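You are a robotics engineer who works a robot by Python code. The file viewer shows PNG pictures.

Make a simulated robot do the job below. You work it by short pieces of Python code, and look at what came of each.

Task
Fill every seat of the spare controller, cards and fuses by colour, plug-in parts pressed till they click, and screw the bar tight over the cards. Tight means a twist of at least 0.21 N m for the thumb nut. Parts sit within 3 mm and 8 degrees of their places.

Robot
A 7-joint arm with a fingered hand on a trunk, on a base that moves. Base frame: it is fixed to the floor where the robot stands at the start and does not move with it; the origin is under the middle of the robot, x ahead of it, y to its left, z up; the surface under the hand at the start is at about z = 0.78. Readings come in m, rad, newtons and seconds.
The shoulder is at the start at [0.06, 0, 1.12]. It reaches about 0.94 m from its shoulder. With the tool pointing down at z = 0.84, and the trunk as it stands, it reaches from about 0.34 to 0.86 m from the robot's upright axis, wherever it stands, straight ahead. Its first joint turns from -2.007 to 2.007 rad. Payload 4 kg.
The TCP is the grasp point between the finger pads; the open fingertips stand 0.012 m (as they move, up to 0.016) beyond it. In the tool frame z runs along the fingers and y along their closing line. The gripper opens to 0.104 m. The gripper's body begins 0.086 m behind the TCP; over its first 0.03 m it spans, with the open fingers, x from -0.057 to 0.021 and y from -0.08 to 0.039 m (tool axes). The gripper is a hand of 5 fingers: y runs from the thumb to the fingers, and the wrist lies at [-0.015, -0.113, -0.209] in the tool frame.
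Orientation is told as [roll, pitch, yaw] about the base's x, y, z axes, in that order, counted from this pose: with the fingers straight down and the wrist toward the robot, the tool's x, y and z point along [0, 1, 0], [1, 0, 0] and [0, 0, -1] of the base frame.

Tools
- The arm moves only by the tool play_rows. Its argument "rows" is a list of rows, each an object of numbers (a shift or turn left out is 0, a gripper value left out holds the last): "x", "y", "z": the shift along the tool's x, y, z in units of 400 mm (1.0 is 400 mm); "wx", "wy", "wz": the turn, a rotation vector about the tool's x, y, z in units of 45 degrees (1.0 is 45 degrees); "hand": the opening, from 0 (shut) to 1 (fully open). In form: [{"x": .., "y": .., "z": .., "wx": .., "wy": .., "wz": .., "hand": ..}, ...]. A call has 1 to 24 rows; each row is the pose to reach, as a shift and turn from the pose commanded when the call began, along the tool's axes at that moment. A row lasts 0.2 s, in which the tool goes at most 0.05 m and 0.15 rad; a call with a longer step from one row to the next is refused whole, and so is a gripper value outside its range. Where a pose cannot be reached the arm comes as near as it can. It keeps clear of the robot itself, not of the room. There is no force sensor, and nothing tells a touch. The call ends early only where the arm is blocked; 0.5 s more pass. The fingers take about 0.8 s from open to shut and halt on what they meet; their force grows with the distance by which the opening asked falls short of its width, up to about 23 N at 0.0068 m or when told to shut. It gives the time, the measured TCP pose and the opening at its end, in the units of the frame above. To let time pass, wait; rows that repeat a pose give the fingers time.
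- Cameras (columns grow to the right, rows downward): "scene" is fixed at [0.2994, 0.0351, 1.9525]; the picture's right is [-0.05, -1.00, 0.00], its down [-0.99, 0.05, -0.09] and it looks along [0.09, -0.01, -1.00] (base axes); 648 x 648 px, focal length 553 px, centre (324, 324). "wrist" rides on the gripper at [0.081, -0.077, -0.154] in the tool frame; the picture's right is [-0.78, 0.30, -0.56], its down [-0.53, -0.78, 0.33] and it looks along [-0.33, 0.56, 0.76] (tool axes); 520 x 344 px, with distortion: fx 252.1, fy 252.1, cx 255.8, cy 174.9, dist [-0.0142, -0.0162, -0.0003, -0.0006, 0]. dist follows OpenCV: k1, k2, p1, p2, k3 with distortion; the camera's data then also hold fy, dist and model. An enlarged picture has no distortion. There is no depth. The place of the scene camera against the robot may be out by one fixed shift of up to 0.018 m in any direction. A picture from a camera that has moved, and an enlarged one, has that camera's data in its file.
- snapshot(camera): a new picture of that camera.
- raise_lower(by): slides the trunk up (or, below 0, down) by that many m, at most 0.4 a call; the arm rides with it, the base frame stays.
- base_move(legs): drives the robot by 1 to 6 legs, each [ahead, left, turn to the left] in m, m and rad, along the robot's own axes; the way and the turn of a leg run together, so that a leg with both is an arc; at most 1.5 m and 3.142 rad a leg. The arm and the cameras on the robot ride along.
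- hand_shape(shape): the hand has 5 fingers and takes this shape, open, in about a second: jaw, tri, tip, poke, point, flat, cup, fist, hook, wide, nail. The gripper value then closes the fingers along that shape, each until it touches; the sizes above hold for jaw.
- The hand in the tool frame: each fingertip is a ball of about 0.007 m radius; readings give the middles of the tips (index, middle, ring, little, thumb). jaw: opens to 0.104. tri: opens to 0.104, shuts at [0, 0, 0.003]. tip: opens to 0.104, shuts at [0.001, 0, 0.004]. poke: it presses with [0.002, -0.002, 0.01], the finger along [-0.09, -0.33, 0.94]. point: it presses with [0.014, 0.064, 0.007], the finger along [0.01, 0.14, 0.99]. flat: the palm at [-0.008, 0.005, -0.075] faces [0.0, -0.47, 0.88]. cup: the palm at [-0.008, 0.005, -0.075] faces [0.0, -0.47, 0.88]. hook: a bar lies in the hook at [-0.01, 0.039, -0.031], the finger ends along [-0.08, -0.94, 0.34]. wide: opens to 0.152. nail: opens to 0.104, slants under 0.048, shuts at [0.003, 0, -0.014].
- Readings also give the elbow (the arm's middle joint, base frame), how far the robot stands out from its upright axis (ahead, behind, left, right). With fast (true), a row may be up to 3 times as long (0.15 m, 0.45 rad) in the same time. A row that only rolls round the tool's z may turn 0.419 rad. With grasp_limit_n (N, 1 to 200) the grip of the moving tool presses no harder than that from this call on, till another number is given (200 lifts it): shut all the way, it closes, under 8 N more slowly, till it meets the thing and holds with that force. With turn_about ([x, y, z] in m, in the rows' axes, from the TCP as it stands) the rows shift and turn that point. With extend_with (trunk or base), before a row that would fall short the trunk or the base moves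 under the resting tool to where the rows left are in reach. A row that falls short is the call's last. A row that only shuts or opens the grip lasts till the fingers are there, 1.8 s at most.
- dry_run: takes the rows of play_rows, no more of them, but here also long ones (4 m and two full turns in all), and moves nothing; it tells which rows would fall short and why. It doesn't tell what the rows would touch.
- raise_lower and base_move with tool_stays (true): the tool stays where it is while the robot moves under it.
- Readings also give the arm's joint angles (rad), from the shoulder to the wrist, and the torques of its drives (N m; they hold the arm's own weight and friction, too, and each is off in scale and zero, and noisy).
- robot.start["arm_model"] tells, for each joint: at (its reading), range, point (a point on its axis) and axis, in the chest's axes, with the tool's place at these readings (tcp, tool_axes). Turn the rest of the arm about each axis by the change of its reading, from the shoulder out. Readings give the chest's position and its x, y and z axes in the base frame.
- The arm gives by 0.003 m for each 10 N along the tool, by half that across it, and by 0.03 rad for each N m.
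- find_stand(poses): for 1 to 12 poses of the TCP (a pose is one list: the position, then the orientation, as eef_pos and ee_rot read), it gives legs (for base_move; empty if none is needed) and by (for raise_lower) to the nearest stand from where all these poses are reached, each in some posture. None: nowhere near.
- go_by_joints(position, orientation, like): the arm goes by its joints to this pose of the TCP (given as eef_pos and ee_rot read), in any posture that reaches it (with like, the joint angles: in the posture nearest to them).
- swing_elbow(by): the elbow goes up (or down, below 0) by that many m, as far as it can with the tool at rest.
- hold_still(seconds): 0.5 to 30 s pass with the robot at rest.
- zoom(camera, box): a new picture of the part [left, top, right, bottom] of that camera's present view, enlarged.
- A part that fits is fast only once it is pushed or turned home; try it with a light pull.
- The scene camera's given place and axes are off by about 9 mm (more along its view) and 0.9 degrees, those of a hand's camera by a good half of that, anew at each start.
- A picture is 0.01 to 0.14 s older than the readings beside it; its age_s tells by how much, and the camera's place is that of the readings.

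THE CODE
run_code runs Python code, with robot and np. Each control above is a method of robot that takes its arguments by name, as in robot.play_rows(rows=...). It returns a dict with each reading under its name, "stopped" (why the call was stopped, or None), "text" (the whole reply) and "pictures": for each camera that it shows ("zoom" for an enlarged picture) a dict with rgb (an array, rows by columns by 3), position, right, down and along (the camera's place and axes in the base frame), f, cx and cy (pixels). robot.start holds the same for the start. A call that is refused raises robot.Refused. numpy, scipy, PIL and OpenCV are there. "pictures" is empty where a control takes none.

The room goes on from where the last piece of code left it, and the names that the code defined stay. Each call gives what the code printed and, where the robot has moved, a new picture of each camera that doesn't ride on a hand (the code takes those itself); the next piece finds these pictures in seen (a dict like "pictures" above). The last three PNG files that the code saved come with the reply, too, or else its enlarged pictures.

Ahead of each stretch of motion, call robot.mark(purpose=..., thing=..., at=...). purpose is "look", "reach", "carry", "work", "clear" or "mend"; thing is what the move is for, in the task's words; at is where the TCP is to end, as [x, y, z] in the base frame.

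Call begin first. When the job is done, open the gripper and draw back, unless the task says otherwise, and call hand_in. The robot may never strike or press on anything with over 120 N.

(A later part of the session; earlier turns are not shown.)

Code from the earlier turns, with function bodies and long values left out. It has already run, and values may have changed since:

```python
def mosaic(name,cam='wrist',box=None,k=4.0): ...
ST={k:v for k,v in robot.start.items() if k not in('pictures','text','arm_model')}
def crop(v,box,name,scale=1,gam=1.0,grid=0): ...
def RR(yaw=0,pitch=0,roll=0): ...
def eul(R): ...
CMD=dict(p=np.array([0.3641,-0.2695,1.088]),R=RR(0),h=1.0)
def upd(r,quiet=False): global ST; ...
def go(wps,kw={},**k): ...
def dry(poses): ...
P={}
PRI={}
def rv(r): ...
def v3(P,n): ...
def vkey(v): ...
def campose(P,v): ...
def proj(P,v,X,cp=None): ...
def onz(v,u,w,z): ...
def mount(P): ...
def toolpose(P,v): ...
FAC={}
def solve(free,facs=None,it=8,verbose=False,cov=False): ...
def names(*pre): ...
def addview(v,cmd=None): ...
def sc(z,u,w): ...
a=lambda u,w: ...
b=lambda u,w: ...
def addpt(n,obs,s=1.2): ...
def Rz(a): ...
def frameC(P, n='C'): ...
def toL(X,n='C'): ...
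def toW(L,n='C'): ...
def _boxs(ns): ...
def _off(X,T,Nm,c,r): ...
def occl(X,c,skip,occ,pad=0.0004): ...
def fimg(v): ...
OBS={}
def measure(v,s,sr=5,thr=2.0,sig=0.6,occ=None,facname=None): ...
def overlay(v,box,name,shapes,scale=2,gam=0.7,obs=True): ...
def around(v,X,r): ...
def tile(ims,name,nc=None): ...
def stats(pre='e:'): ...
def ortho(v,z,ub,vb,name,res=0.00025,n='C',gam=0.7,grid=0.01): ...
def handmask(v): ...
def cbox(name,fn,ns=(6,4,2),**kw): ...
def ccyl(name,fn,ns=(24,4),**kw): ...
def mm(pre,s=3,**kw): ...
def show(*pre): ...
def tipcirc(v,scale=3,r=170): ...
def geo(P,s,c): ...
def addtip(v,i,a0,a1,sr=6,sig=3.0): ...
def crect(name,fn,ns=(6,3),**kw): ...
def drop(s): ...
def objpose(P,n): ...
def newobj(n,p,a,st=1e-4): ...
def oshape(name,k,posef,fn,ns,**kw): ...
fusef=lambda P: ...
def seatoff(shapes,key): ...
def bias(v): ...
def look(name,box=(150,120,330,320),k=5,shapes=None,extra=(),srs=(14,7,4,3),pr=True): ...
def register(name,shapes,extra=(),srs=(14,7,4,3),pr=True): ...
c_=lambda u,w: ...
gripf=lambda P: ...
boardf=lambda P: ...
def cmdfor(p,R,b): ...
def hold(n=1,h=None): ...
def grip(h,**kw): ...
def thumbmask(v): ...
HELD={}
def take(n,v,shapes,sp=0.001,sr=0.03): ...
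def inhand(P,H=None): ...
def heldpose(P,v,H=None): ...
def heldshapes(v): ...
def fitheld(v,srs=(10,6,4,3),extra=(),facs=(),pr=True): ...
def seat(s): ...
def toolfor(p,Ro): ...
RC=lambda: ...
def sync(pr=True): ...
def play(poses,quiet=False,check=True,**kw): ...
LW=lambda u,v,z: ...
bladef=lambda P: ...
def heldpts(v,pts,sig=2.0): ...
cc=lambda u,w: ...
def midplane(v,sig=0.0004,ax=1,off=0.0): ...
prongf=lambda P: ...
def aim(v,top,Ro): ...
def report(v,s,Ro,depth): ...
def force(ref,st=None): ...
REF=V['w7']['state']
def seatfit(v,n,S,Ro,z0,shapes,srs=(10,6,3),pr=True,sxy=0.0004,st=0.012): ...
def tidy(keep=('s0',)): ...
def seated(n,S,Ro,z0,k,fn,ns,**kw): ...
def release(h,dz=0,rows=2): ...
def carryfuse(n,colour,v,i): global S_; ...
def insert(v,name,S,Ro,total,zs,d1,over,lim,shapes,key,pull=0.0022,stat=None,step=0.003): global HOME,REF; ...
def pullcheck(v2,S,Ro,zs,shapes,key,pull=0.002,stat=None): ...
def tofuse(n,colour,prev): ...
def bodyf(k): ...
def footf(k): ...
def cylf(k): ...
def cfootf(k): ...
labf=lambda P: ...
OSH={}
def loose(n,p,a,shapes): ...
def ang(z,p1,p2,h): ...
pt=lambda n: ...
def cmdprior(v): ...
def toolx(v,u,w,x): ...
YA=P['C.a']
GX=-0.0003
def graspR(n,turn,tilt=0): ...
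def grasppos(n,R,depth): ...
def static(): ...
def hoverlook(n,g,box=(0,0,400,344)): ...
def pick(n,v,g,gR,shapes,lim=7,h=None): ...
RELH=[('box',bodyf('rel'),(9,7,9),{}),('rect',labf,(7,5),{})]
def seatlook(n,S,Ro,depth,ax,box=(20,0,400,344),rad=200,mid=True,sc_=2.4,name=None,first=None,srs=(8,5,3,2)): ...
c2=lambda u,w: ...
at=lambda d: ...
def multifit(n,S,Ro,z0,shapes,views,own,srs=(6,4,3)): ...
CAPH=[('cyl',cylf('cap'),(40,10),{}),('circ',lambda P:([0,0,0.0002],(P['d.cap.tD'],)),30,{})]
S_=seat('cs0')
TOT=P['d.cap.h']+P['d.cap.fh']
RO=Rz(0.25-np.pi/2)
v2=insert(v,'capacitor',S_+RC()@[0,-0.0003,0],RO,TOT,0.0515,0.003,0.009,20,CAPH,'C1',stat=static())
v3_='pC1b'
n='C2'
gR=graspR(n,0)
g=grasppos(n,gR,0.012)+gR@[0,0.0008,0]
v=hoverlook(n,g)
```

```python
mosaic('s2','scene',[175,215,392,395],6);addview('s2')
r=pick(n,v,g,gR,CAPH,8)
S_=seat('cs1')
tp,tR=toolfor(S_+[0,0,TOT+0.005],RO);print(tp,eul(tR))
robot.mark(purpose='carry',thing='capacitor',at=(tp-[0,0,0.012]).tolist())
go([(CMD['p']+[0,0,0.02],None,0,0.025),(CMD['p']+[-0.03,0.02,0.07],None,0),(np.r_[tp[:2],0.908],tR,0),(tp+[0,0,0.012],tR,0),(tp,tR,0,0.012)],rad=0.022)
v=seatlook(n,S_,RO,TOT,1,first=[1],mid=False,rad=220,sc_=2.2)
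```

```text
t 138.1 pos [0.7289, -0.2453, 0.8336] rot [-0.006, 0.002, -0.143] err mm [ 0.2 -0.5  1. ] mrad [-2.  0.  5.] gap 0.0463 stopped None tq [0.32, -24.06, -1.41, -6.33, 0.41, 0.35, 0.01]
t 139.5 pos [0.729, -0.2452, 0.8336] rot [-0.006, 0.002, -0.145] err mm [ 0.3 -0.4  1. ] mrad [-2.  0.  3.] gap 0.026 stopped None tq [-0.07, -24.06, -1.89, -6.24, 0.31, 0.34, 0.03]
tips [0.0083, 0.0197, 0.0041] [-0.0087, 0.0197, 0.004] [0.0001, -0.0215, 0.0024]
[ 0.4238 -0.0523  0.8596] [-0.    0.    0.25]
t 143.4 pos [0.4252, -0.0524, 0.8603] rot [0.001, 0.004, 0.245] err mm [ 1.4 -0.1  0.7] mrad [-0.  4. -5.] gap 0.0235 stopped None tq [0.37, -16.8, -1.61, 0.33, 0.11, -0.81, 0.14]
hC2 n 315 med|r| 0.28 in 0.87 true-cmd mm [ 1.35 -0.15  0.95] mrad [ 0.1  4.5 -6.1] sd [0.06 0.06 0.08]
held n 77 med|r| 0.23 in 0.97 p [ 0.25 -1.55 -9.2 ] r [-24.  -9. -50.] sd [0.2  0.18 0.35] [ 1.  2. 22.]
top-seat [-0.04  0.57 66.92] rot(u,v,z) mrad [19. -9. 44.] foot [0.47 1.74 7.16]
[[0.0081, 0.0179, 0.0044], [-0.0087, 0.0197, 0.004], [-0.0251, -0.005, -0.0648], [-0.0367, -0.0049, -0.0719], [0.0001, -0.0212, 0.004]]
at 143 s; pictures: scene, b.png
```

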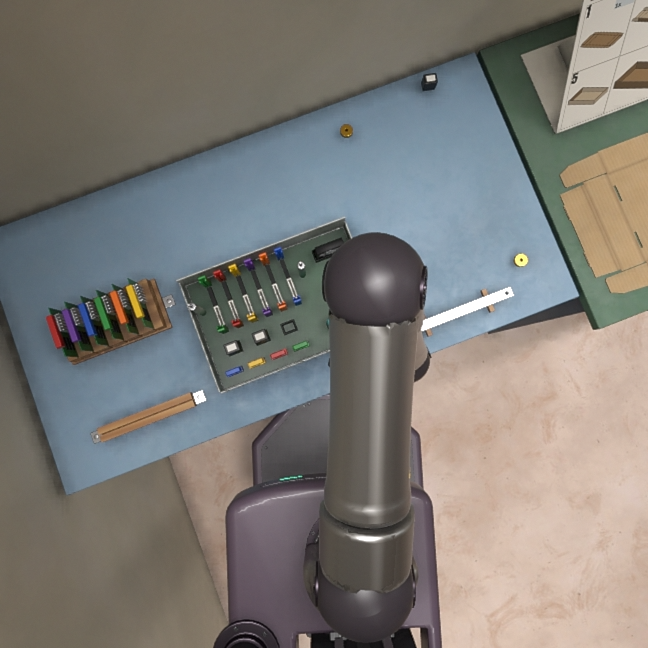

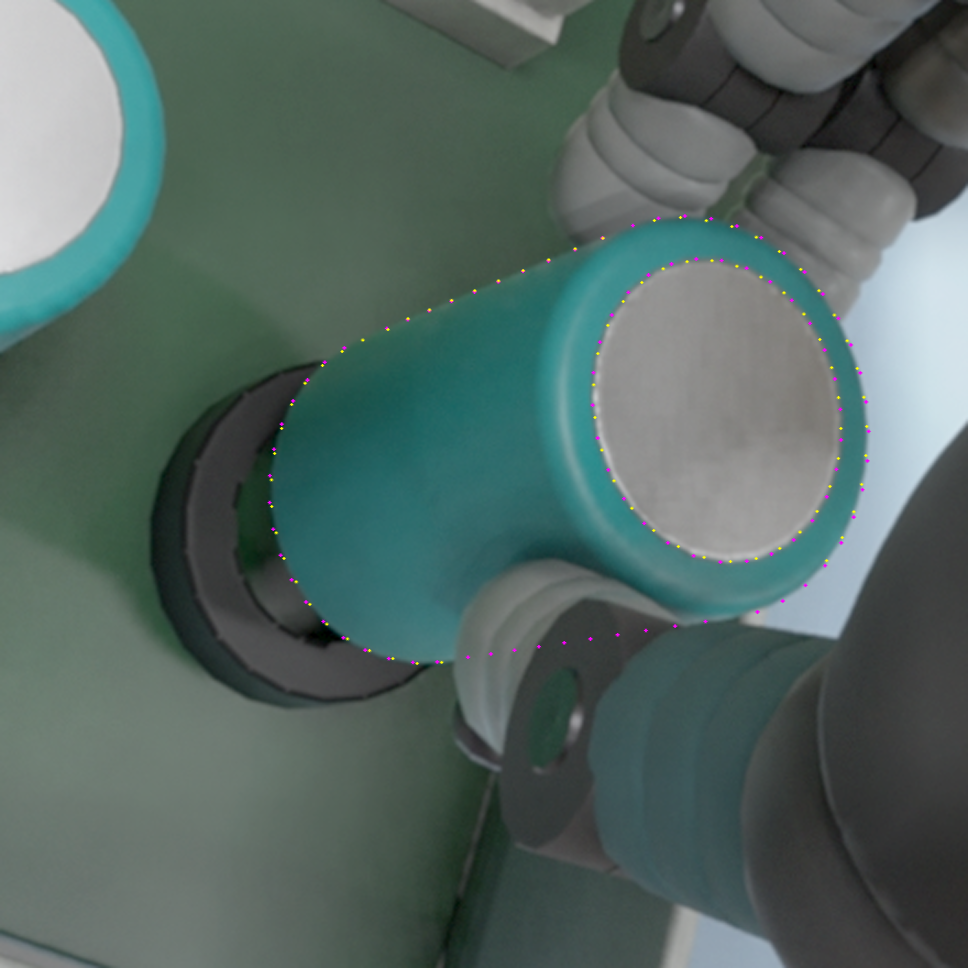

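```python
PRI['C2h.r2']=(0,0.001);PRI['C2h.p2']=(-0.008,0.0003);hs=fitheld(v,srs=(3,2));report(v,S_,RO,TOT)
v2=insert(v,'capacitor',S_+RC()@[0,-0.0002,0],RO,TOT,0.0525,0.003,0.009,20,CAPH,'C2',stat=static())
if v2 and abs(P['PC2.p2']-S_[2]-0.0535)<0.001:
    print(pullcheck(v2,S_,RO,0.053,CAPH,'C2',0.003,stat=static()));print(toolpose(P,v2)[0][2],toolpose(P,'qC2')[0][2])
```

```text
held n 76 med|r| 0.29 in 1.00 p [-0.33 -1.03 -8.16] r [-23.  -5.  -0.] sd [0.08 0.07 0.13] [1. 1. 1.]
top-seat [ 0.58  1.03 65.88] rot(u,v,z) mrad [19. -5. -6.] foot [0.91 2.14 6.12]
t 144.1 pos [0.4234, -0.0511, 0.8539] rot [0.003, 0.016, 0.254] err mm [1.1 1.1 3.5] mrad [-0. -3. -2.] gap 0.0234 stopped None tq [-0.24, -14.76, -1.06, -0.17, 0.2, -0.45, 0.05]
F [-2.  -0.5  7.4]
t 145.5 pos [0.4237, -0.0514, 0.8455] rot [0.003, 0.015, 0.252] err mm [1.4 0.8 8.3] mrad [ 0. -4. -4.] gap 0.0233 stopped None tq [0.28, -9.67, -0.86, -0.28, 0.14, 1.11, -0.13]
F [-3.   0.3 22.5] [[0.0091, 0.0172, 0.0024], [-0.009, 0.0179, 0.0029]]
pC2 n 210 med|r| 0.24 in 0.92 true-cmd mm [0.94 0.87 8.58] mrad [ 1.4 -5.7 -3.3] sd [0.09 0.1  0.11]
seatfit PC2 71 med 0.30 in 0.90 top-seat [-0.79 -0.35 53.67] sdz 0.15 tilt 0.001 -0.001 yaw -0.0
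t 146.2 pos [0.4238, -0.0522, 0.8476] rot [0.006, 0.019, 0.257] err mm [ 1.5 -0.  -2.5] mrad [2. 1. 1.] gap 0.0215 stopped None tq [0.43, -18.89, -2.0, 0.69, 0.2, -1.45, 0.05]
pull F [ 0.9  0.4 -7.1]
qC2 n 98 med|r| 0.19 in 0.97 true-cmd mm [ 0.7   0.5  -1.81] mrad [ 0.2  2.7 -3.7] sd [0.17 0.24 0.19]
seatfit PC2 75 med 0.32 in 0.92 top-seat [-0.39 -0.24 53.9 ] sdz 0.15 tilt 0.006 0.008 yaw 0.0
(np.float64(0.05390299668400422), array([ 0.866 ,  0.3758, -7.1359,  0.0703,  0.0644, -0.0742]))
0.845751624731275 0.8482394701909926
at 146 s; pictures: scene, b.png, c.png
```

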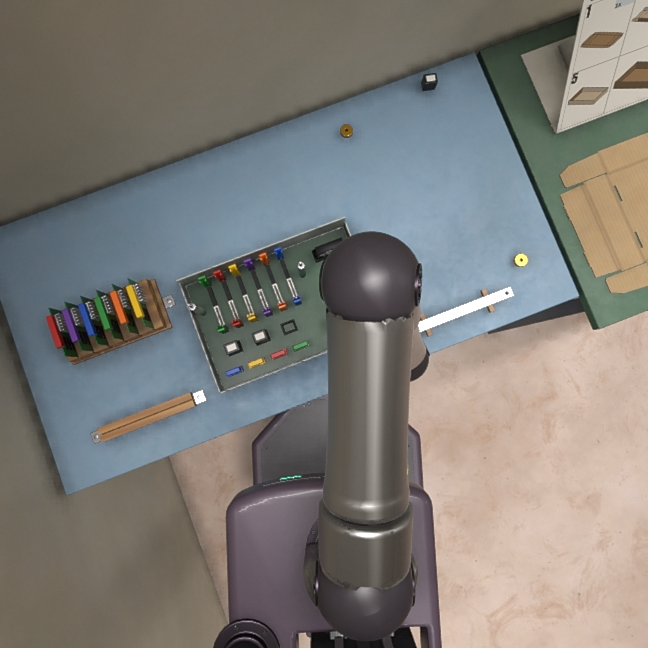

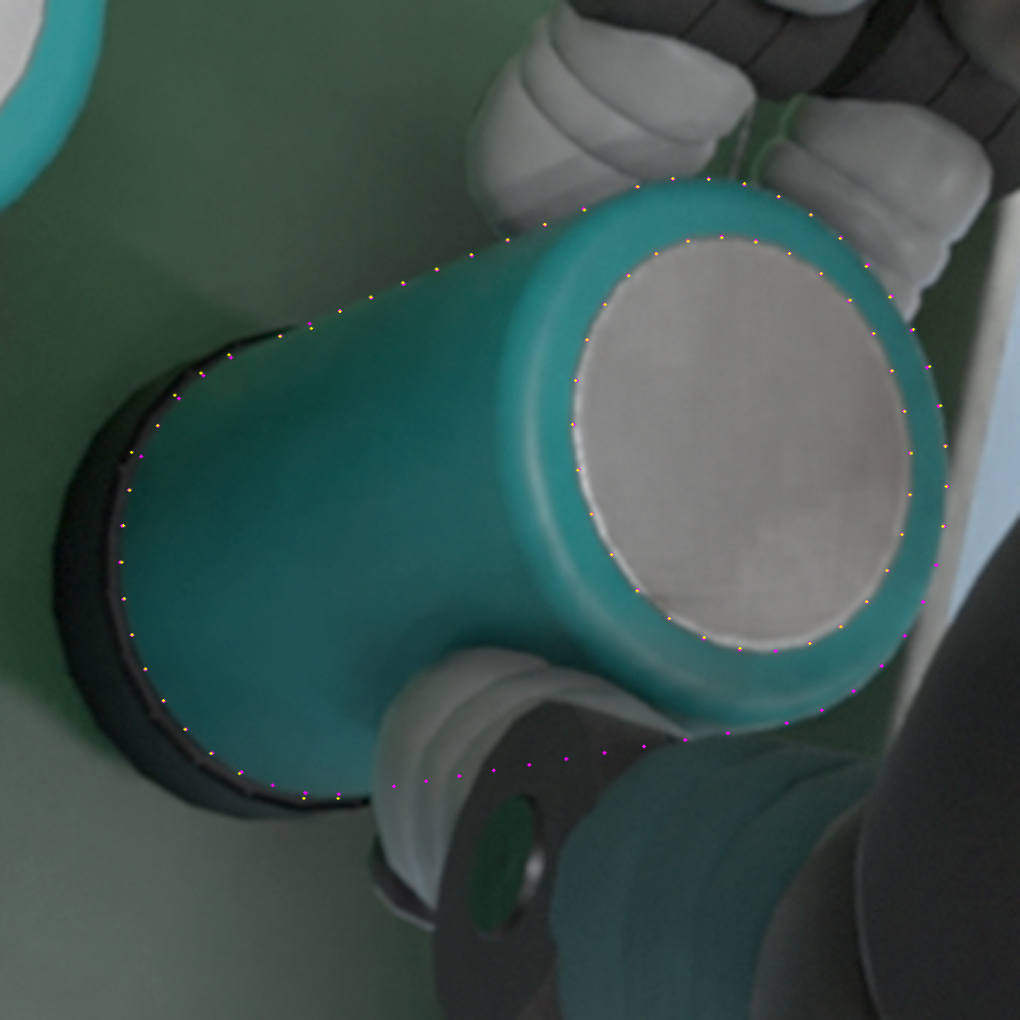

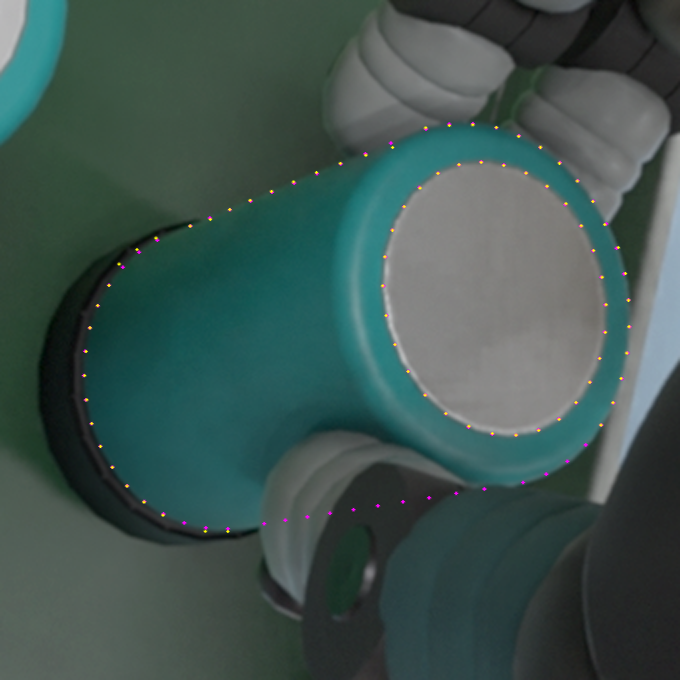

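```python
seated('XC2',S_,RO,0.053,'cyl',cylf('cap'),(8,2))
print('ring PIP cap',toolx('w1',1020/.8,648/.8,-0.019),toolx('aFN',*(np.array([1271,808])),-0.019))
print('foot',onz(*sc('b1',467,415),0.02),onz(*sc('b1',647,360),0.02),toL(onz(*sc('b1',467,415),0.02)))
def handpts(gap):
    g2=gap/2;S=[]
    for x in(0.009,-0.009): S+=[(x,g2+.007,.004,.0075),(x,g2+.0155,-.009,.009),(x,.027+.4*gap,-.033,.0095),(x,.025,-.07,.013)]
    S+=[(0,-g2-.008,.003,.0085),(0,-g2-.016,-.017,.0105),(0,-.045,-.045,.016),(-.028,.028,-.04,.01),(-.045,.022,-.05,.01),(-.048,0,-.07,.01)]
    S+=[(x,y,z,.002) for x in(-.057,.021) for y in(-.08,.039) for z in(-.086,-.116)]+[(.081,-.077,-.154,.027),(-.015,-.113,-.209,.048)]
    return np.array(S)
def handL(p,R,gap):
    S=handpts(gap);return np.c_[toL(S[:,:3]@R.T+p),S[:,3]]
n='R3';TILT=0.58;gR=graspR(n,-np.pi/2,TILT);g=grasppos(n,gR,0.0105);H=handL(g,gR,0.04)
print('max v',(H[:,1]+H[:,3]).max(),'min z',(H[:,2]-H[:,3]).min(),eul(gR),g)
sR=RR(YA-np.pi/2)@rv([0,TILT,0]);sp=seat('rs2')+[0,0,0.0315-0.0105]-sR@[GX,0,0.004];H=handL(sp,sR,0.036);print((H[H[:,2]-H[:,3]<0.86]*1000).round())
dry([(CMD['p']+[0,0,0.05],CMD['R']),(sp+[0.03,-0.06,0.07],sR),(sp+[0,0,0.06],sR),(sp-[0,0,0.01],sR)])
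for dx in(0.12,0.14,0.16):
    o=np.array([dx,0,0]);dry([(CMD['p']+[0,0,0.05],CMD['R']),(g-o+[-0.06,0,0.07],gR),(g-o+[0,0,0.03],gR),(g-o,gR)])
```

```text
ring PIP cap [-0.019   0.0211 -0.0392] [-0.019   0.0219 -0.0382]
foot [ 0.4144 -0.555   0.02  ] [ 0.4468 -0.684   0.02  ] [ 0.6394 -0.252   0.02  ]
max v 0.34930522895289184 min z 0.7971416517746172 [ 0.58    0.     -1.4631] [ 0.9099 -0.2243  0.8129]
[[  40.  -51.  829.    8.]
 [  49.  -58.  840.    9.]
 [  57.  -71.  860.   10.]
 [  40.  -66.  819.    8.]
 [  49.  -73.  830.    9.]
 [  57.  -86.  850.   10.]
 [ -11.  -59.  825.    8.]
 [ -19.  -70.  842.   10.]
 [ -30.  -85.  865.   16.]
 [  43. -106.  846.   10.]
 [  37. -126.  845.   10.]
 [  15. -139.  860.   10.]]
every row is in reach
fingertips at the last pose, as now bent (base frame): [[0.415, 0.083, 0.819], [0.401, 0.078, 0.809], [0.345, 0.083, 0.858], [0.332, 0.08, 0.857], [0.396, 0.117, 0.815]]
every row is in reach
fingertips at the last pose, as now bent (base frame): [[0.802, -0.241, 0.814], [0.787, -0.244, 0.804], [0.734, -0.227, 0.853], [0.721, -0.227, 0.851], [0.79, -0.204, 0.81]]
every row is in reach
fingertips at the last pose, as now bent (base frame): [[0.782, -0.241, 0.814], [0.767, -0.244, 0.804], [0.714, -0.227, 0.853], [0.701, -0.227, 0.851], [0.77, -0.204, 0.81]]
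every row is in reach
fingertips at the last pose, as now bent (base frame): [[0.762, -0.241, 0.814], [0.747, -0.244, 0.804], [0.694, -0.227, 0.853], [0.681, -0.227, 0.851], [0.75, -0.204, 0.81]]
at 146 s; pictures: scene
```

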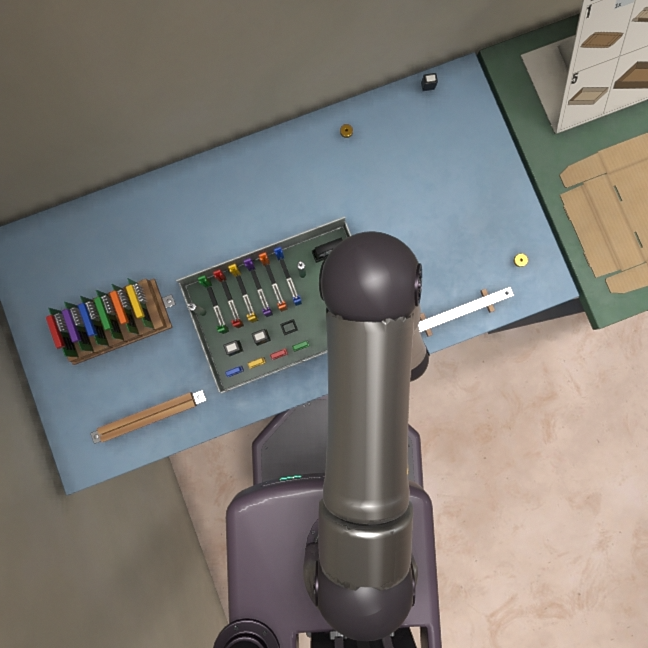

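```python
robot.mark(purpose='clear',thing='capacitor',at=(CMD['p']+[0,0,0.03]).tolist())
play(release(0.4,-0.0018,2))
robot.mark(purpose='reach',thing='relay',at=g.tolist())
o=np.array([0.14,0,0]);R_=CMD['R'].copy()
go([(CMD['p']+[0,0,0.022],None,0.4,0.03),(LW(185,-70,0.895),None,0.4),(g-o+[-0.03,0,0.055],gR,0.4)],rad=0.03)
r=robot.base_move(legs=[[0.14,0,0]]);print(r['text']);CMD['p']=CMD['p']+o;upd(r);sync()
look('bR3',(0,0,400,344),4)
overlay('bR3',[0,0,1600,1376],'a.png',static(),0.7)
```

```text
t 147.1 pos [0.4231, -0.0528, 0.8475] rot [0.006, 0.019, 0.255] err mm [ 0.8 -0.6 -0.8] mrad [ 2.  1. -1.] gap 0.0396 stopped None tq [-0.48, -15.61, -1.27, 0.29, 0.23, -0.79, 0.03]
t 151.8 pos [0.7409, -0.2249, 0.8667] rot [0.58, -0.001, -1.464] err mm [ 1.  -0.6 -1.2] mrad [-1. -0. -1.] gap 0.0405 stopped None tq [0.38, -21.76, -5.94, -0.95, 0.07, -1.07, 0.02]
time: 153.6
eef_pos: [0.8815, -0.2253, 0.8666]
ee_rot: [0.578, 0.001, -1.463]
finger_gap: 0.0405
shape: tri
fingertips: [[0.0081, 0.0276, 0.004], [-0.0089, 0.0282, 0.0038], [-0.0251, -0.0068, -0.0547], [-0.0352, -0.0088, -0.0619], [0.0001, -0.0298, 0.0027]]
joint angles: [-0.25, 1.714, -0.991, 1.061, 1.26, 0.159, 0.99]
joint torques: [-0.09, -21.89, -5.95, -0.81, 0.09, -1.1, 0.02]
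elbow: [0.5373, 0.0874, 1.2259]
trunk travel left (down, up): [-0.855, 0.135]
robot x, y, heading: [0.1436, 0.0006, -0.004]
stands out: [0.764, 0.276, 0.276, 0.29]
chest position: [0.1461, 0.0005, 1.2747]
chest axes: [[1.0, -0.0018, -0.0025], [0.0018, 1.0, -0.0005], [0.0025, 0.0005, 1.0]]
t 153.6 pos [0.8815, -0.2253, 0.8666] rot [0.578, 0.001, -1.463] err mm [ 1.6 -1.  -1.3] mrad [1. 2. 0.] gap 0.0405 stopped None tq [-0.09, -21.89, -5.95, -0.81, 0.09, -1.1, 0.02]
sync [ 0.8819 -0.2253  0.8671] [ 0.5791  0.0003 -1.465 ] moved mm [ 2.02 -1.08 -0.84] mrad [ 0.2  0.9 -1.9] rms 0.3833438424672996
at 154 s; pictures: scene, a.png
```

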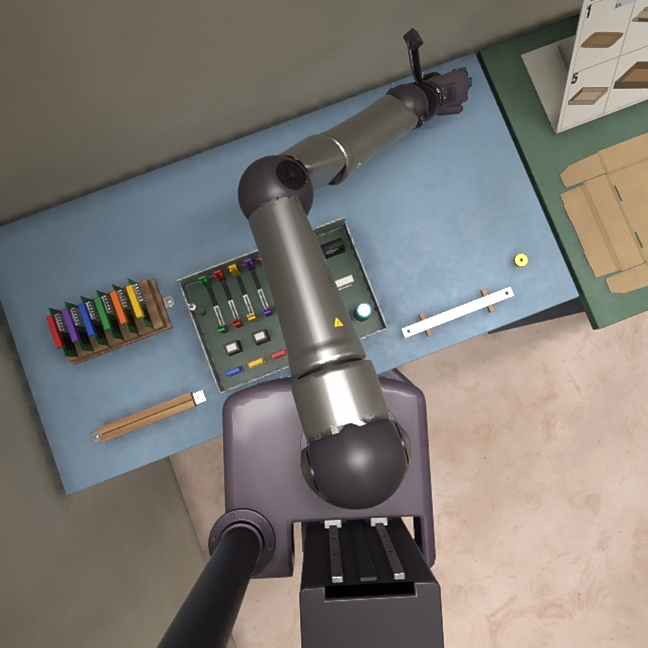

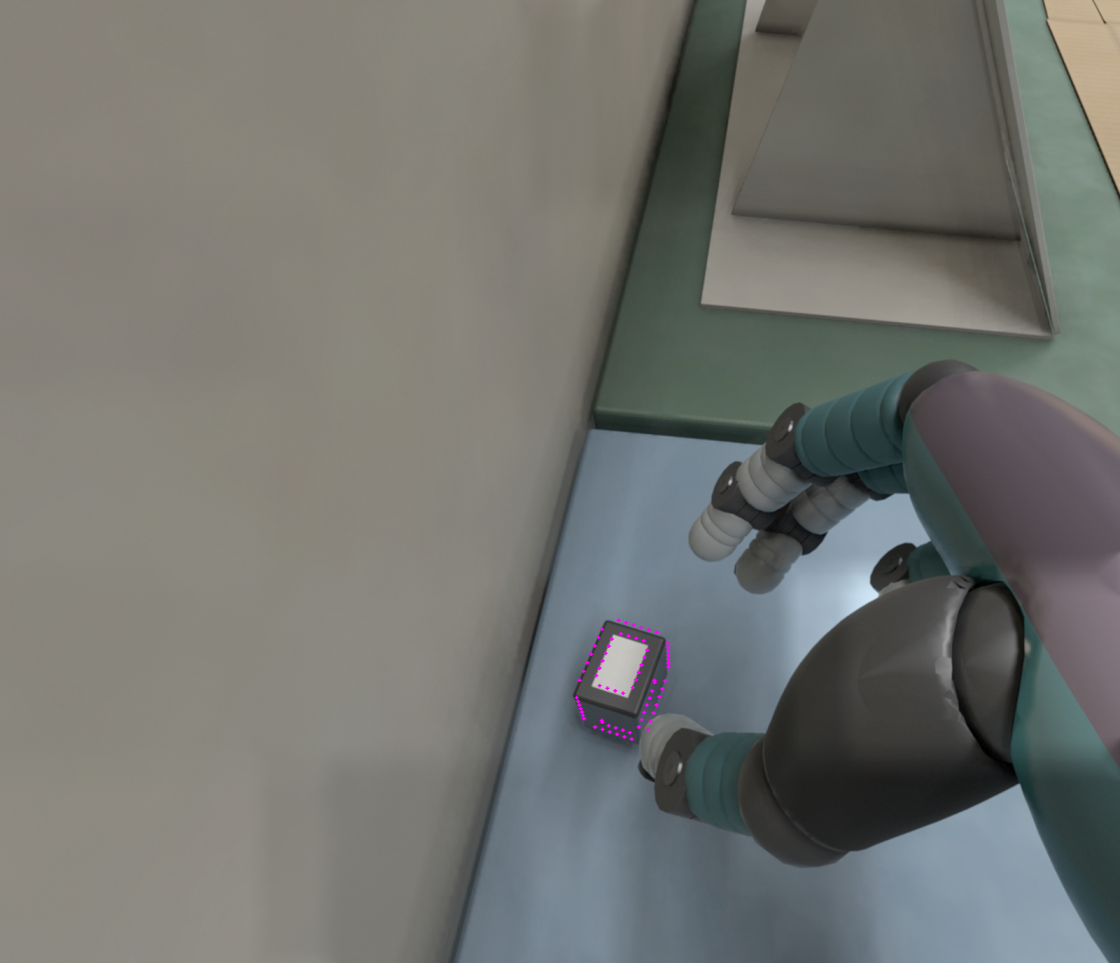

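```python
register('bR3',OSH['R3'][:2],srs=(14,7,4,3))
mosaic('s3','scene',[380,10,488,118],6);addview('s3')
c=campose(P,'bR3')[0];print('camera',c,toL(c),proj(P,'s3',c))
print('wall line',toL(onz('bR3',592/.7,428/.7,0.78)),toL(onz('bR3',452/.7,960/.7,0.78)))
im=crop('s3',[0,0,648,648],'a.png',1.3,0.6,50)
```

```text
bR3 n 51 med|r| 0.24 in 0.94 true-cmd mm [-0.09 -0.6   0.32] mrad [-2.1 -1.9 -2.1] sd [0.52 0.6  0.44]
camera [ 0.8589 -0.1553  1.0379] [0.3998 0.2956 1.0379] [231.4083 189.8068]
wall line [0.6107 0.3619 0.78  ] [0.4005 0.3645 0.78  ]
at 154 s; pictures: a.png
```

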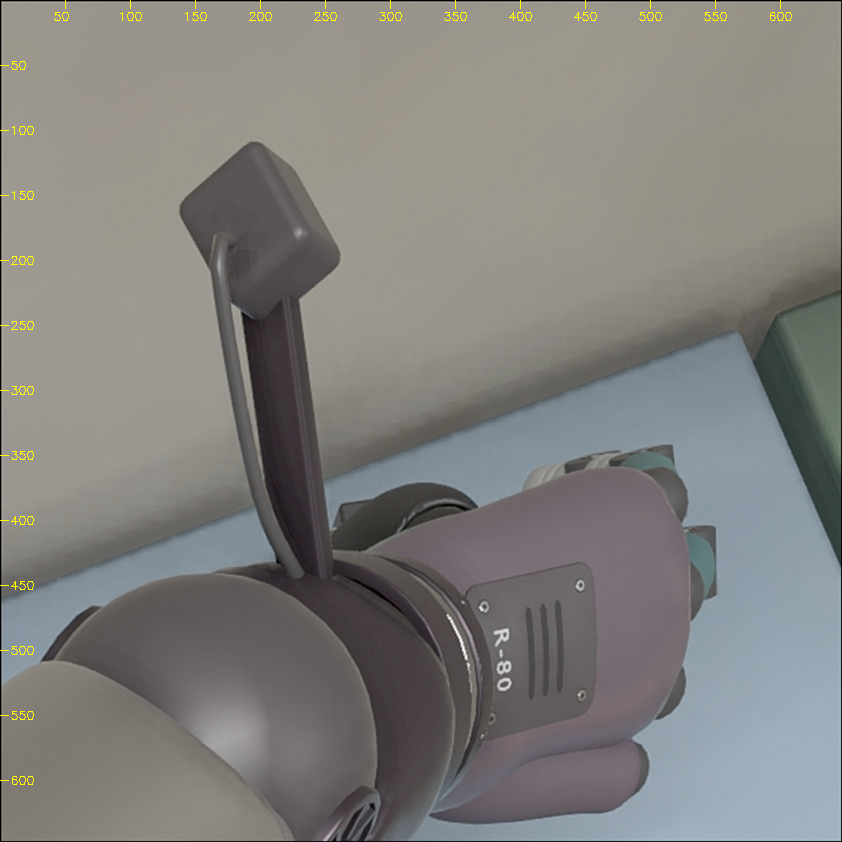

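```python
gp,R_=cmdfor(g,gR,bias('bR3'))
go([(gp+[-0.003,0,0.034],R_,0.4),(gp+[0,0,0.022],R_,0.4,0.015)],rad=0.01)
v='aR3';look(v,(120,100,340,330),4,OSH['R3'][:2]);p,R=toolpose(P,v);print('tool-grasp',((p-g)*1000).round(2))
overlay(v,around(v,v3(P,n+'.p'),220),'a.png',OSH['R3'],1.6)
assert np.abs((p-g)[:2]).max()<0.003
r=pick(n,v,g,gR,RELH,7)
look('gR3',(170,140,330,300),4)
HELD['shapes']=RELH[1:];fitheld('gR3',srs=(14,7,3),facs=midplane('gR3',0.0007,0));HELD['shapes']=RELH
for k in list(FAC):
    if k.startswith('e:gR3:'): FAC.pop(k)
hs=fitheld('gR3',srs=(4,3,2),facs=['mid']);overlay('gR3',[0,0,640,640],'b.png',hs,1.5,0.6)
```

```text
t 154.7 pos [0.9095, -0.2248, 0.8367] rot [0.578, 0.001, -1.465] err mm [-0.5 -1.1  2.1] mrad [-1.  0. -4.] gap 0.0405 stopped None tq [0.27, -21.81, -5.62, 0.5, -0.18, -0.92, 0.08]
aR3 n 49 med|r| 0.25 in 0.73 true-cmd mm [ 0.16 -0.15  1.8 ] mrad [-3.2  5.1 -7.7] sd [0.49 0.53 0.48]
tool-grasp [ 0.26  0.45 23.48]
t 156.0 pos [0.9097, -0.2247, 0.8115] rot [0.586, -0.001, -1.457] err mm [-0.1 -0.6  0.4] mrad [-4. -1. -2.] gap 0.0405 stopped None tq [-0.4, -21.38, -5.52, 0.66, -0.26, -0.77, 0.04]
t 157.6 pos [0.91, -0.2245, 0.8119] rot [0.586, -0.001, -1.457] err mm [ 0.2 -0.4  0.8] mrad [-4. -1. -2.] gap 0.0212 stopped None tq [0.12, -21.33, -4.88, 1.03, -0.15, -0.69, -0.04]
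tips [0.008, 0.0177, 0.004] [-0.0092, 0.018, 0.0042] [0.0005, -0.0204, 0.0031]
held n 24 med|r| 0.11 in 1.00 p [ 4.73 -0.47 -4.17] r [-14. -26.  41.] sd [0.3  0.28 0.58] [11. 22.  8.]
held n 57 med|r| 0.27 in 0.95 p [ 5.02 -0.68 -4.66] r [-21. -17.  37.] sd [0.13 0.13 0.27] [6. 2. 3.]
at 158 s; pictures: scene, a.png, b.png
```

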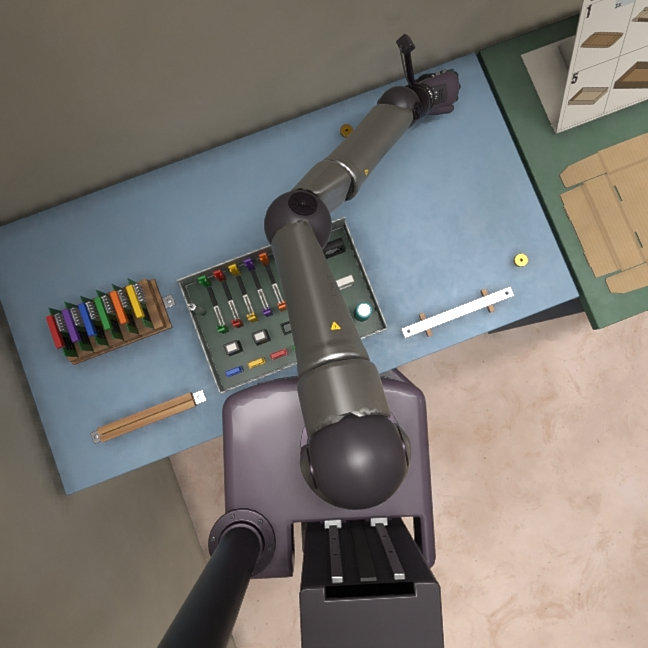

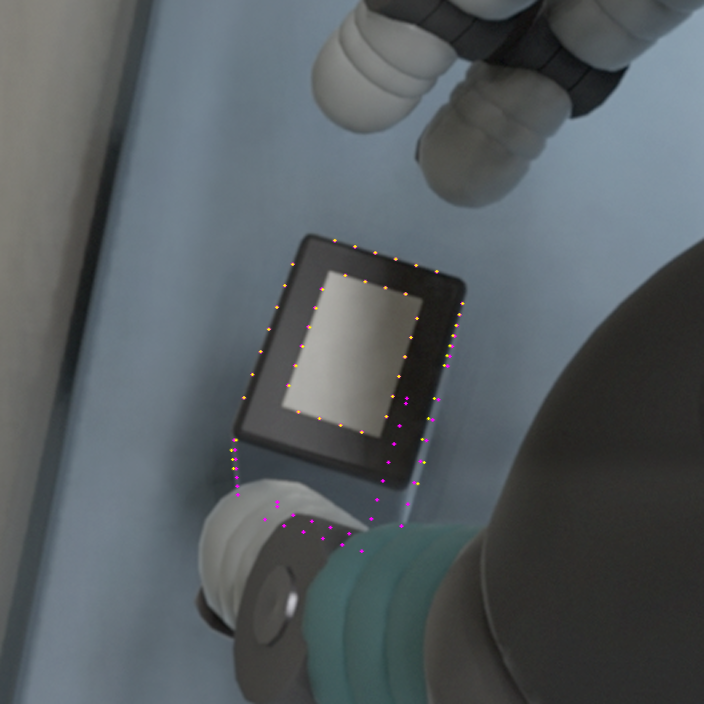

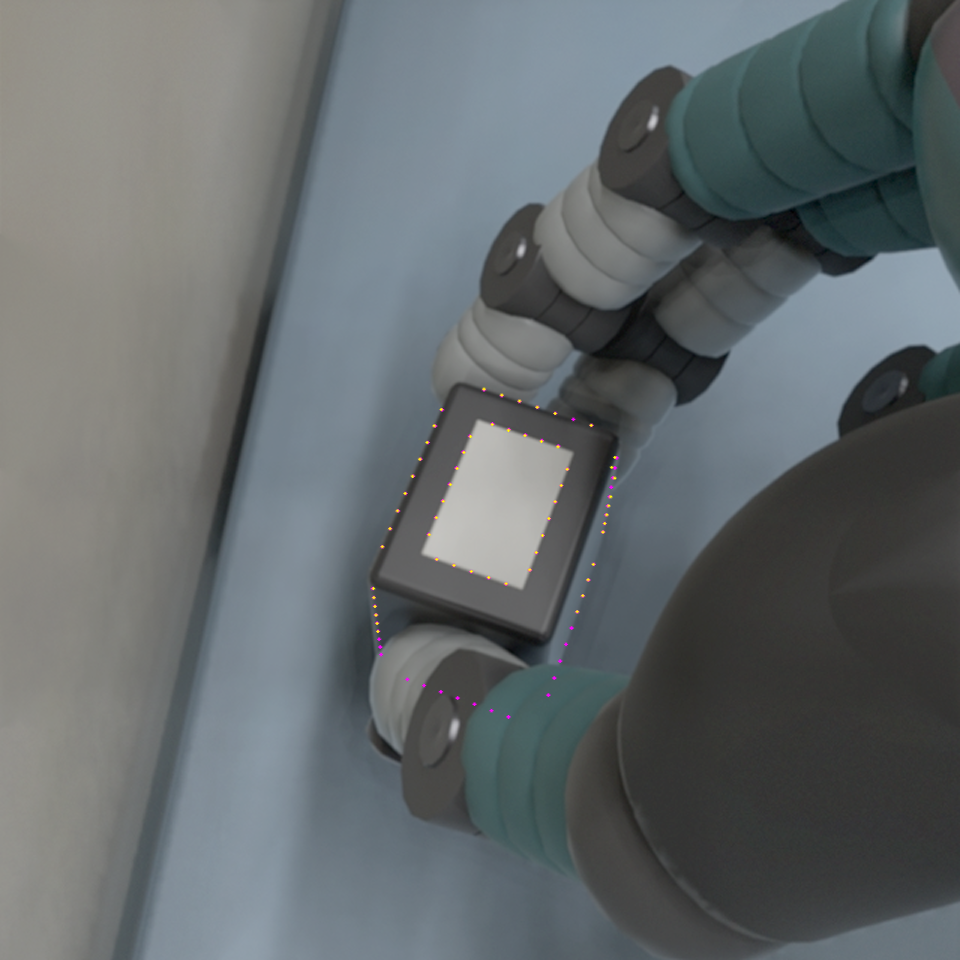

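```python
S_=seat('rs2');TOT=P['d.rel.h']+P['d.rel.fh']
tp,tR=toolfor(S_+[0,0,TOT+0.005],RC());print(tp,eul(tR))
robot.mark(purpose='carry',thing='relay',at=(tp-[0,0,0.012]).tolist())
go([(CMD['p']+[0,0,0.018],None,0,0.025),(CMD['p']+[-0.04,0.0,0.075],None,0)],rad=0.015)
r=robot.base_move(legs=[[-0.14,0,0]]);print(r['robot x, y, heading'],r['chest position'],r['stopped']);CMD['p']=CMD['p']-o;upd(r);sync()
go([(LW(230,-50,0.902),tR,0),(LW(35,-62,0.90),tR,0),(tp+[0,0,0.015],tR,0),(tp,tR,0,0.012)],rad=0.03)
v=seatlook(n,S_,RC(),TOT,0,first=[1])
```

```text
[0.4004 0.097  0.8412] [ 0.5967 -0.0035 -1.2084]
t 159.0 pos [0.8712, -0.2237, 0.8854] rot [0.586, -0.003, -1.457] err mm [ 1.4  0.4 -0.7] mrad [-6. -1. -2.] gap 0.0216 stopped None tq [-0.25, -21.27, -5.94, -3.01, 0.12, -1.03, 0.07]
[0.0043, -0.0015, 0.001] [0.0075, 0.0012, 1.274] None
t 160.8 pos [0.7343, -0.2219, 0.8857] rot [0.585, -0.002, -1.454] err mm [ 4.5  2.2 -0.4] mrad [-5. -0.  1.] gap 0.0216 stopped None tq [-0.37, -21.44, -6.0, -2.85, 0.07, -0.99, 0.06]
sync [ 0.7333 -0.2213  0.8856] [ 0.5862 -0.0011 -1.4526] moved mm [ 3.55  2.8  -0.5 ] mrad [-3.7 -1.2  2.8] rms 0.41495870984679534
t 164.9 pos [0.4002, 0.0964, 0.8428] rot [0.59, -0.005, -1.209] err mm [-0.2 -0.6  1.6] mrad [-4.  6. -1.] gap 0.0227 stopped None tq [0.41, -16.11, 0.43, 2.46, 0.14, -0.98, 0.03]
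hR3 n 444 med|r| 0.52 in 0.82 true-cmd mm [-1.74 -0.14  1.18] mrad [-2.3  3.5  0.5] sd [0.05 0.03 0.05]
held n 58 med|r| 0.36 in 0.91 p [ 5.37 -1.06 -6.1 ] r [ 5. -2. 43.] sd [0.14 0.14 0.29] [6. 2. 3.]
top-seat [-0.78 -2.2  47.18] rot(u,v,z) mrad [10. 24. 11.] foot [-1.73 -1.81  7.57]
[[0.0091, 0.0181, 0.0043], [-0.0083, 0.0173, 0.0045], [-0.0256, -0.005, -0.0652], [-0.0372, -0.0059, -0.0709], [0.0005, -0.0204, 0.0031]]
at 165 s; pictures: scene, b.png
```

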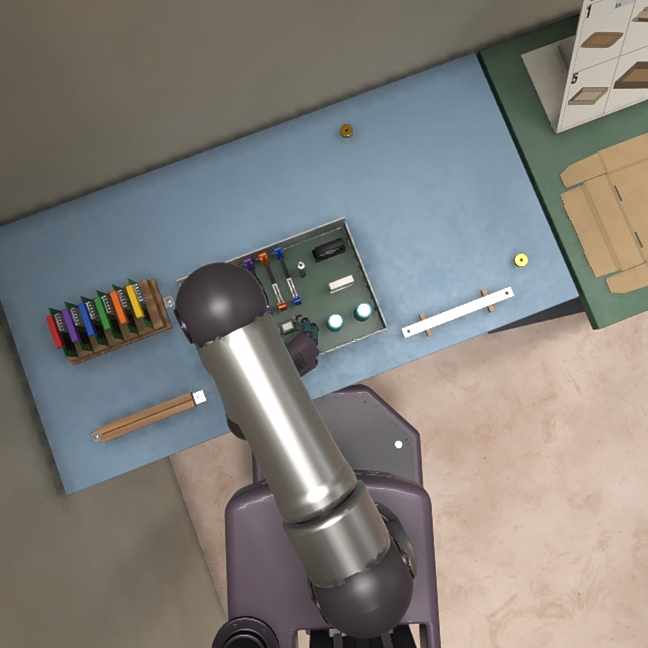

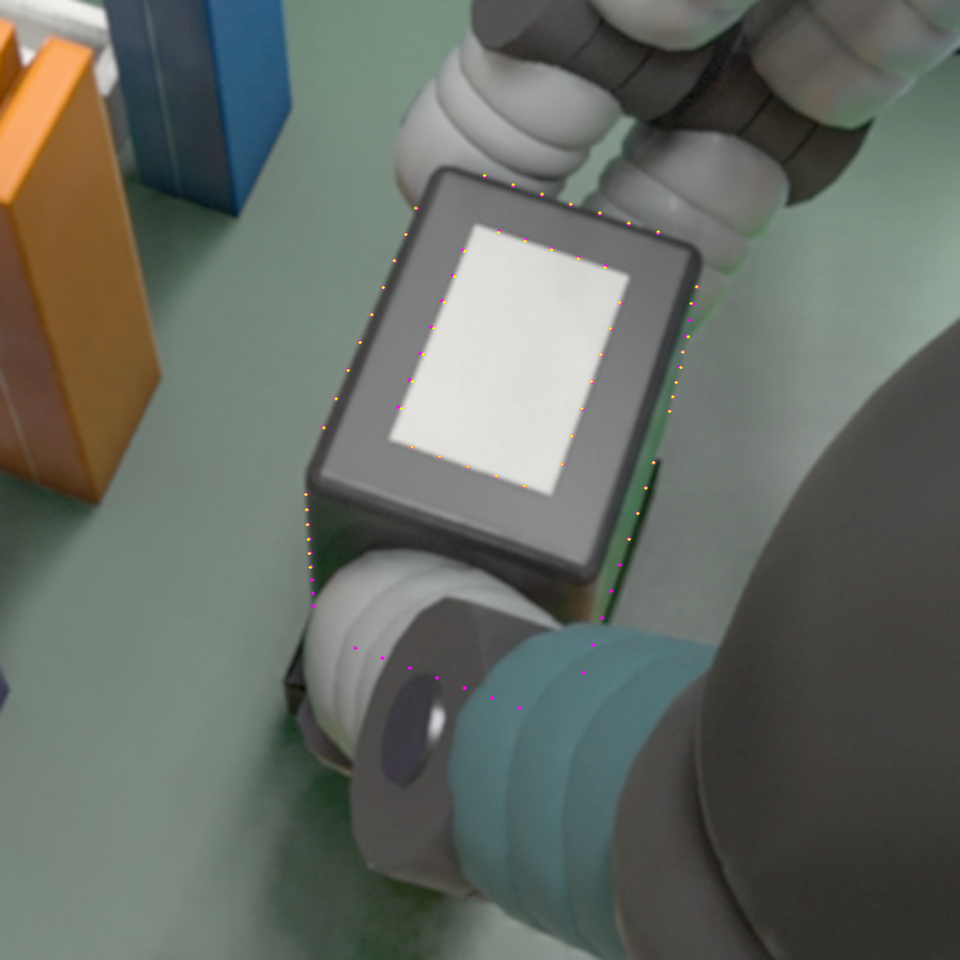

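```python
def bothfit(v,sv,which,facs=(),srs=(6,3,2),occ_pad=None,maskpoly=None):
    hs=heldshapes(v);H=dict(HELD);fk=[k for k in FAC if k.startswith('e:%s:%s'%(v,HELD['k']))]
    for sr in srs:
        nn=sum(measure(sv,hs[i],sr,occ=hs) for i in which);fs=[k for k in FAC if k.startswith('e:%s:%s'%(sv,HELD['k']))]
        sd=solve(names(HELD['k']+'.'),fk+fs+list(facs),it=6,cov=True)
    k=HELD['k'];r=np.concatenate([FAC[x][0](P)*OBS[x][3] for x in fs]);r2=np.concatenate([FAC[x][0](P)*OBS[x][3] for x in fk])
    print('both n',nn,'med %.2f/%.2f in %.2f/%.2f'%(np.median(np.abs(r)),np.median(np.abs(r2)),np.mean(np.abs(r)<1),np.mean(np.abs(r2)<1)),'p',(v3(P,k+'.p')*1000).round(2),'r',(v3(P,k+'.r')*1000).round(0),'sd',(v3(sd,k+'.p')*1000).round(2),(v3(sd,k+'.r')*1000).round(0))
    return hs
mosaic('s4','scene',[245,270,353,378],6);addview('s4')
hs=bothfit(v,'s4',[1],['mid']);report(v,S_,RC(),TOT)
overlay('s4',around('s4',S_,120),'a.png',hs+['rs2'],3.5)
```

```text
both n 24 med 0.50/0.41 in 1.00/0.88 p [ 5.67 -1.37 -6.73] r [11. -1. 41.] sd [0.07 0.06 0.14] [5. 2. 3.]
top-seat [-1.09 -2.32 47.87] rot(u,v,z) mrad [11. 28. 15.] foot [-2.2  -1.9   8.27]
at 165 s; pictures: a.png
```

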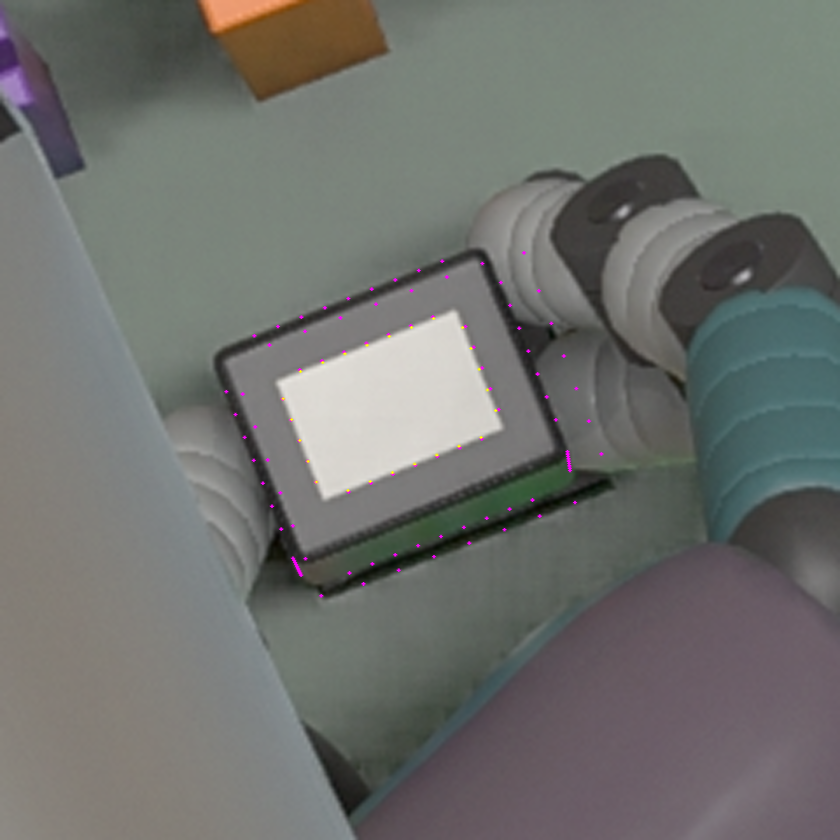

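```python
P['R3h.r0']-=0.008;P['R3h.p2']+=0.0008;P['R3h.p0']-=0.0005
v2=insert(v,'relay',S_,RC(),TOT,0.0315,0.003,0.0075,20,RELH,'R3',stat=static())
print(toolpose(P,v2)[0][2]-S_[2])
```

```text
t 165.6 pos [0.4029, 0.0966, 0.8311] rot [0.583, -0.023, -1.217] err mm [0.  0.1 0.2] mrad [1. 2. 2.] gap 0.0232 stopped None tq [-0.35, -14.38, 0.71, 1.61, 0.08, -0.5, -0.04]
F [-0.4 -0.4  3.7]
t 166.7 pos [0.4028, 0.0973, 0.8257] rot [0.588, -0.026, -1.217] err mm [-0.1  0.8  7.4] mrad [-1. -3.  2.] gap 0.0213 stopped None tq [0.42, -10.04, 0.02, 1.07, 0.05, 1.38, -0.32]
F [-2.7  1.6 17.3] [[0.009, 0.0174, 0.0033], [-0.0087, 0.0163, 0.0045]]
pR3 n 278 med|r| 0.45 in 0.85 true-cmd mm [-1.63 -0.26  6.74] mrad [ 0.  -3.2  1.3] sd [0.06 0.07 0.06]
seatfit PR3 59 med 0.38 in 0.98 top-seat [ 0.42  0.89 32.65] sdz 0.29 tilt 0.008 0.035 yaw -0.028
0.02180104582168385
at 167 s; pictures: scene, b.png
```

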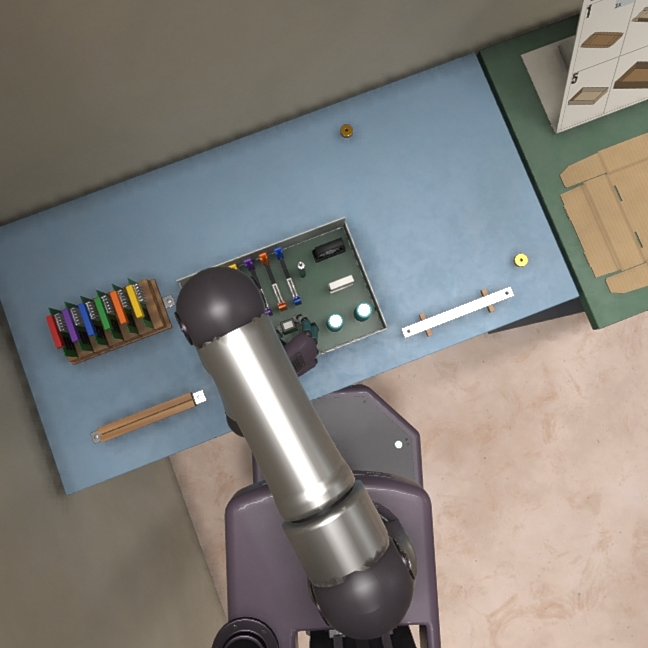

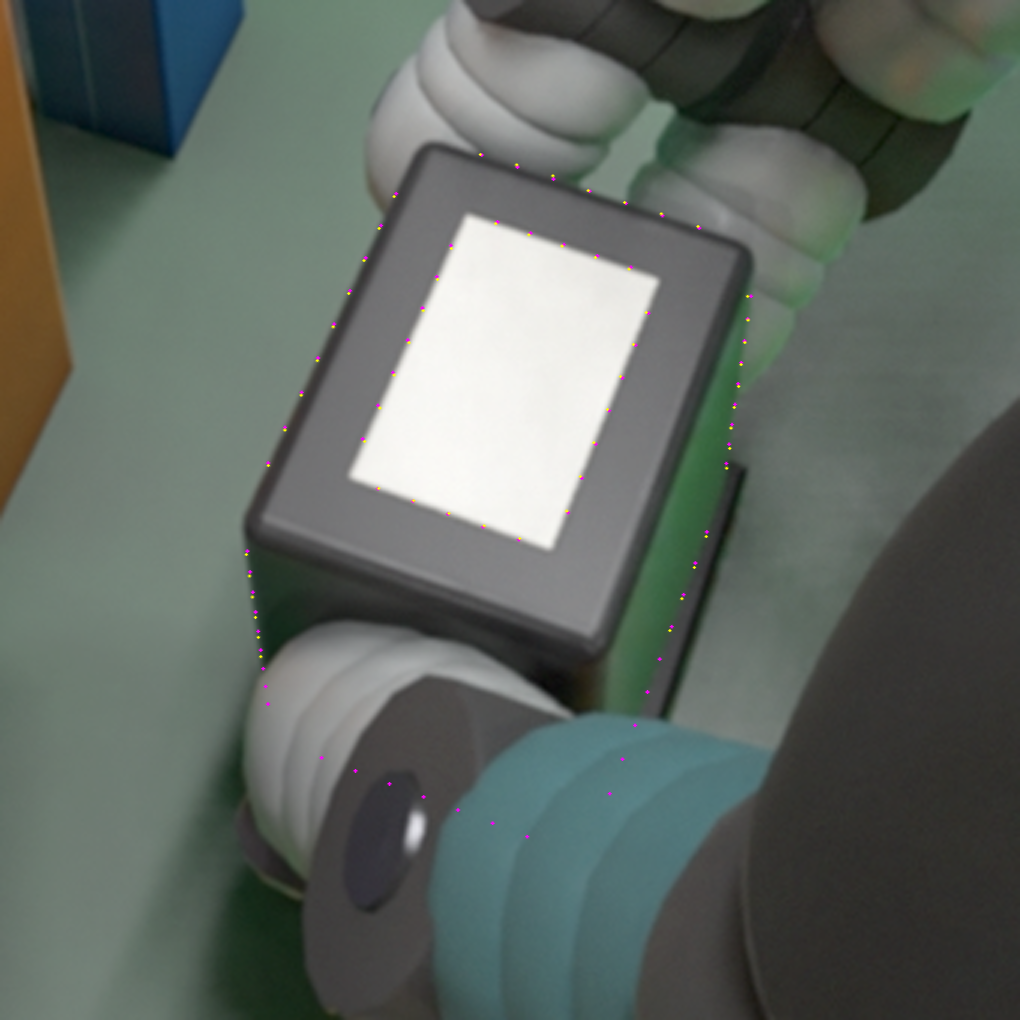

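```python
print(pullcheck(v2,S_,RC(),0.0325,RELH,'R3',0.003,stat=static()));print(toolpose(P,v2)[0][2],toolpose(P,'qR3')[0][2])
```

```text
t 167.4 pos [0.4027, 0.0965, 0.8258] rot [0.581, -0.02, -1.22] err mm [-0.2 -0.  -3.5] mrad [ 3.  5. -1.] gap 0.0202 stopped None tq [0.96, -19.21, -0.39, 1.94, 0.57, -2.64, 0.27]
pull F [-0.9  1.  -8.5]
qR3 n 189 med|r| 0.45 in 0.90 true-cmd mm [-0.84 -0.11 -1.79] mrad [0.5 6.7 0.4] sd [0.16 0.13 0.22]
seatfit PR3 58 med 0.37 in 1.00 top-seat [ 0.25  1.   32.78] sdz 0.30 tilt 0.004 0.038 yaw -0.019
(np.float64(0.0327806735594256), array([-0.9437,  0.9756, -8.5346,  0.0501, -0.0115,  0.0459]))
0.8250091374254824 0.827519428128294
at 167 s; pictures: scene, c.png
```

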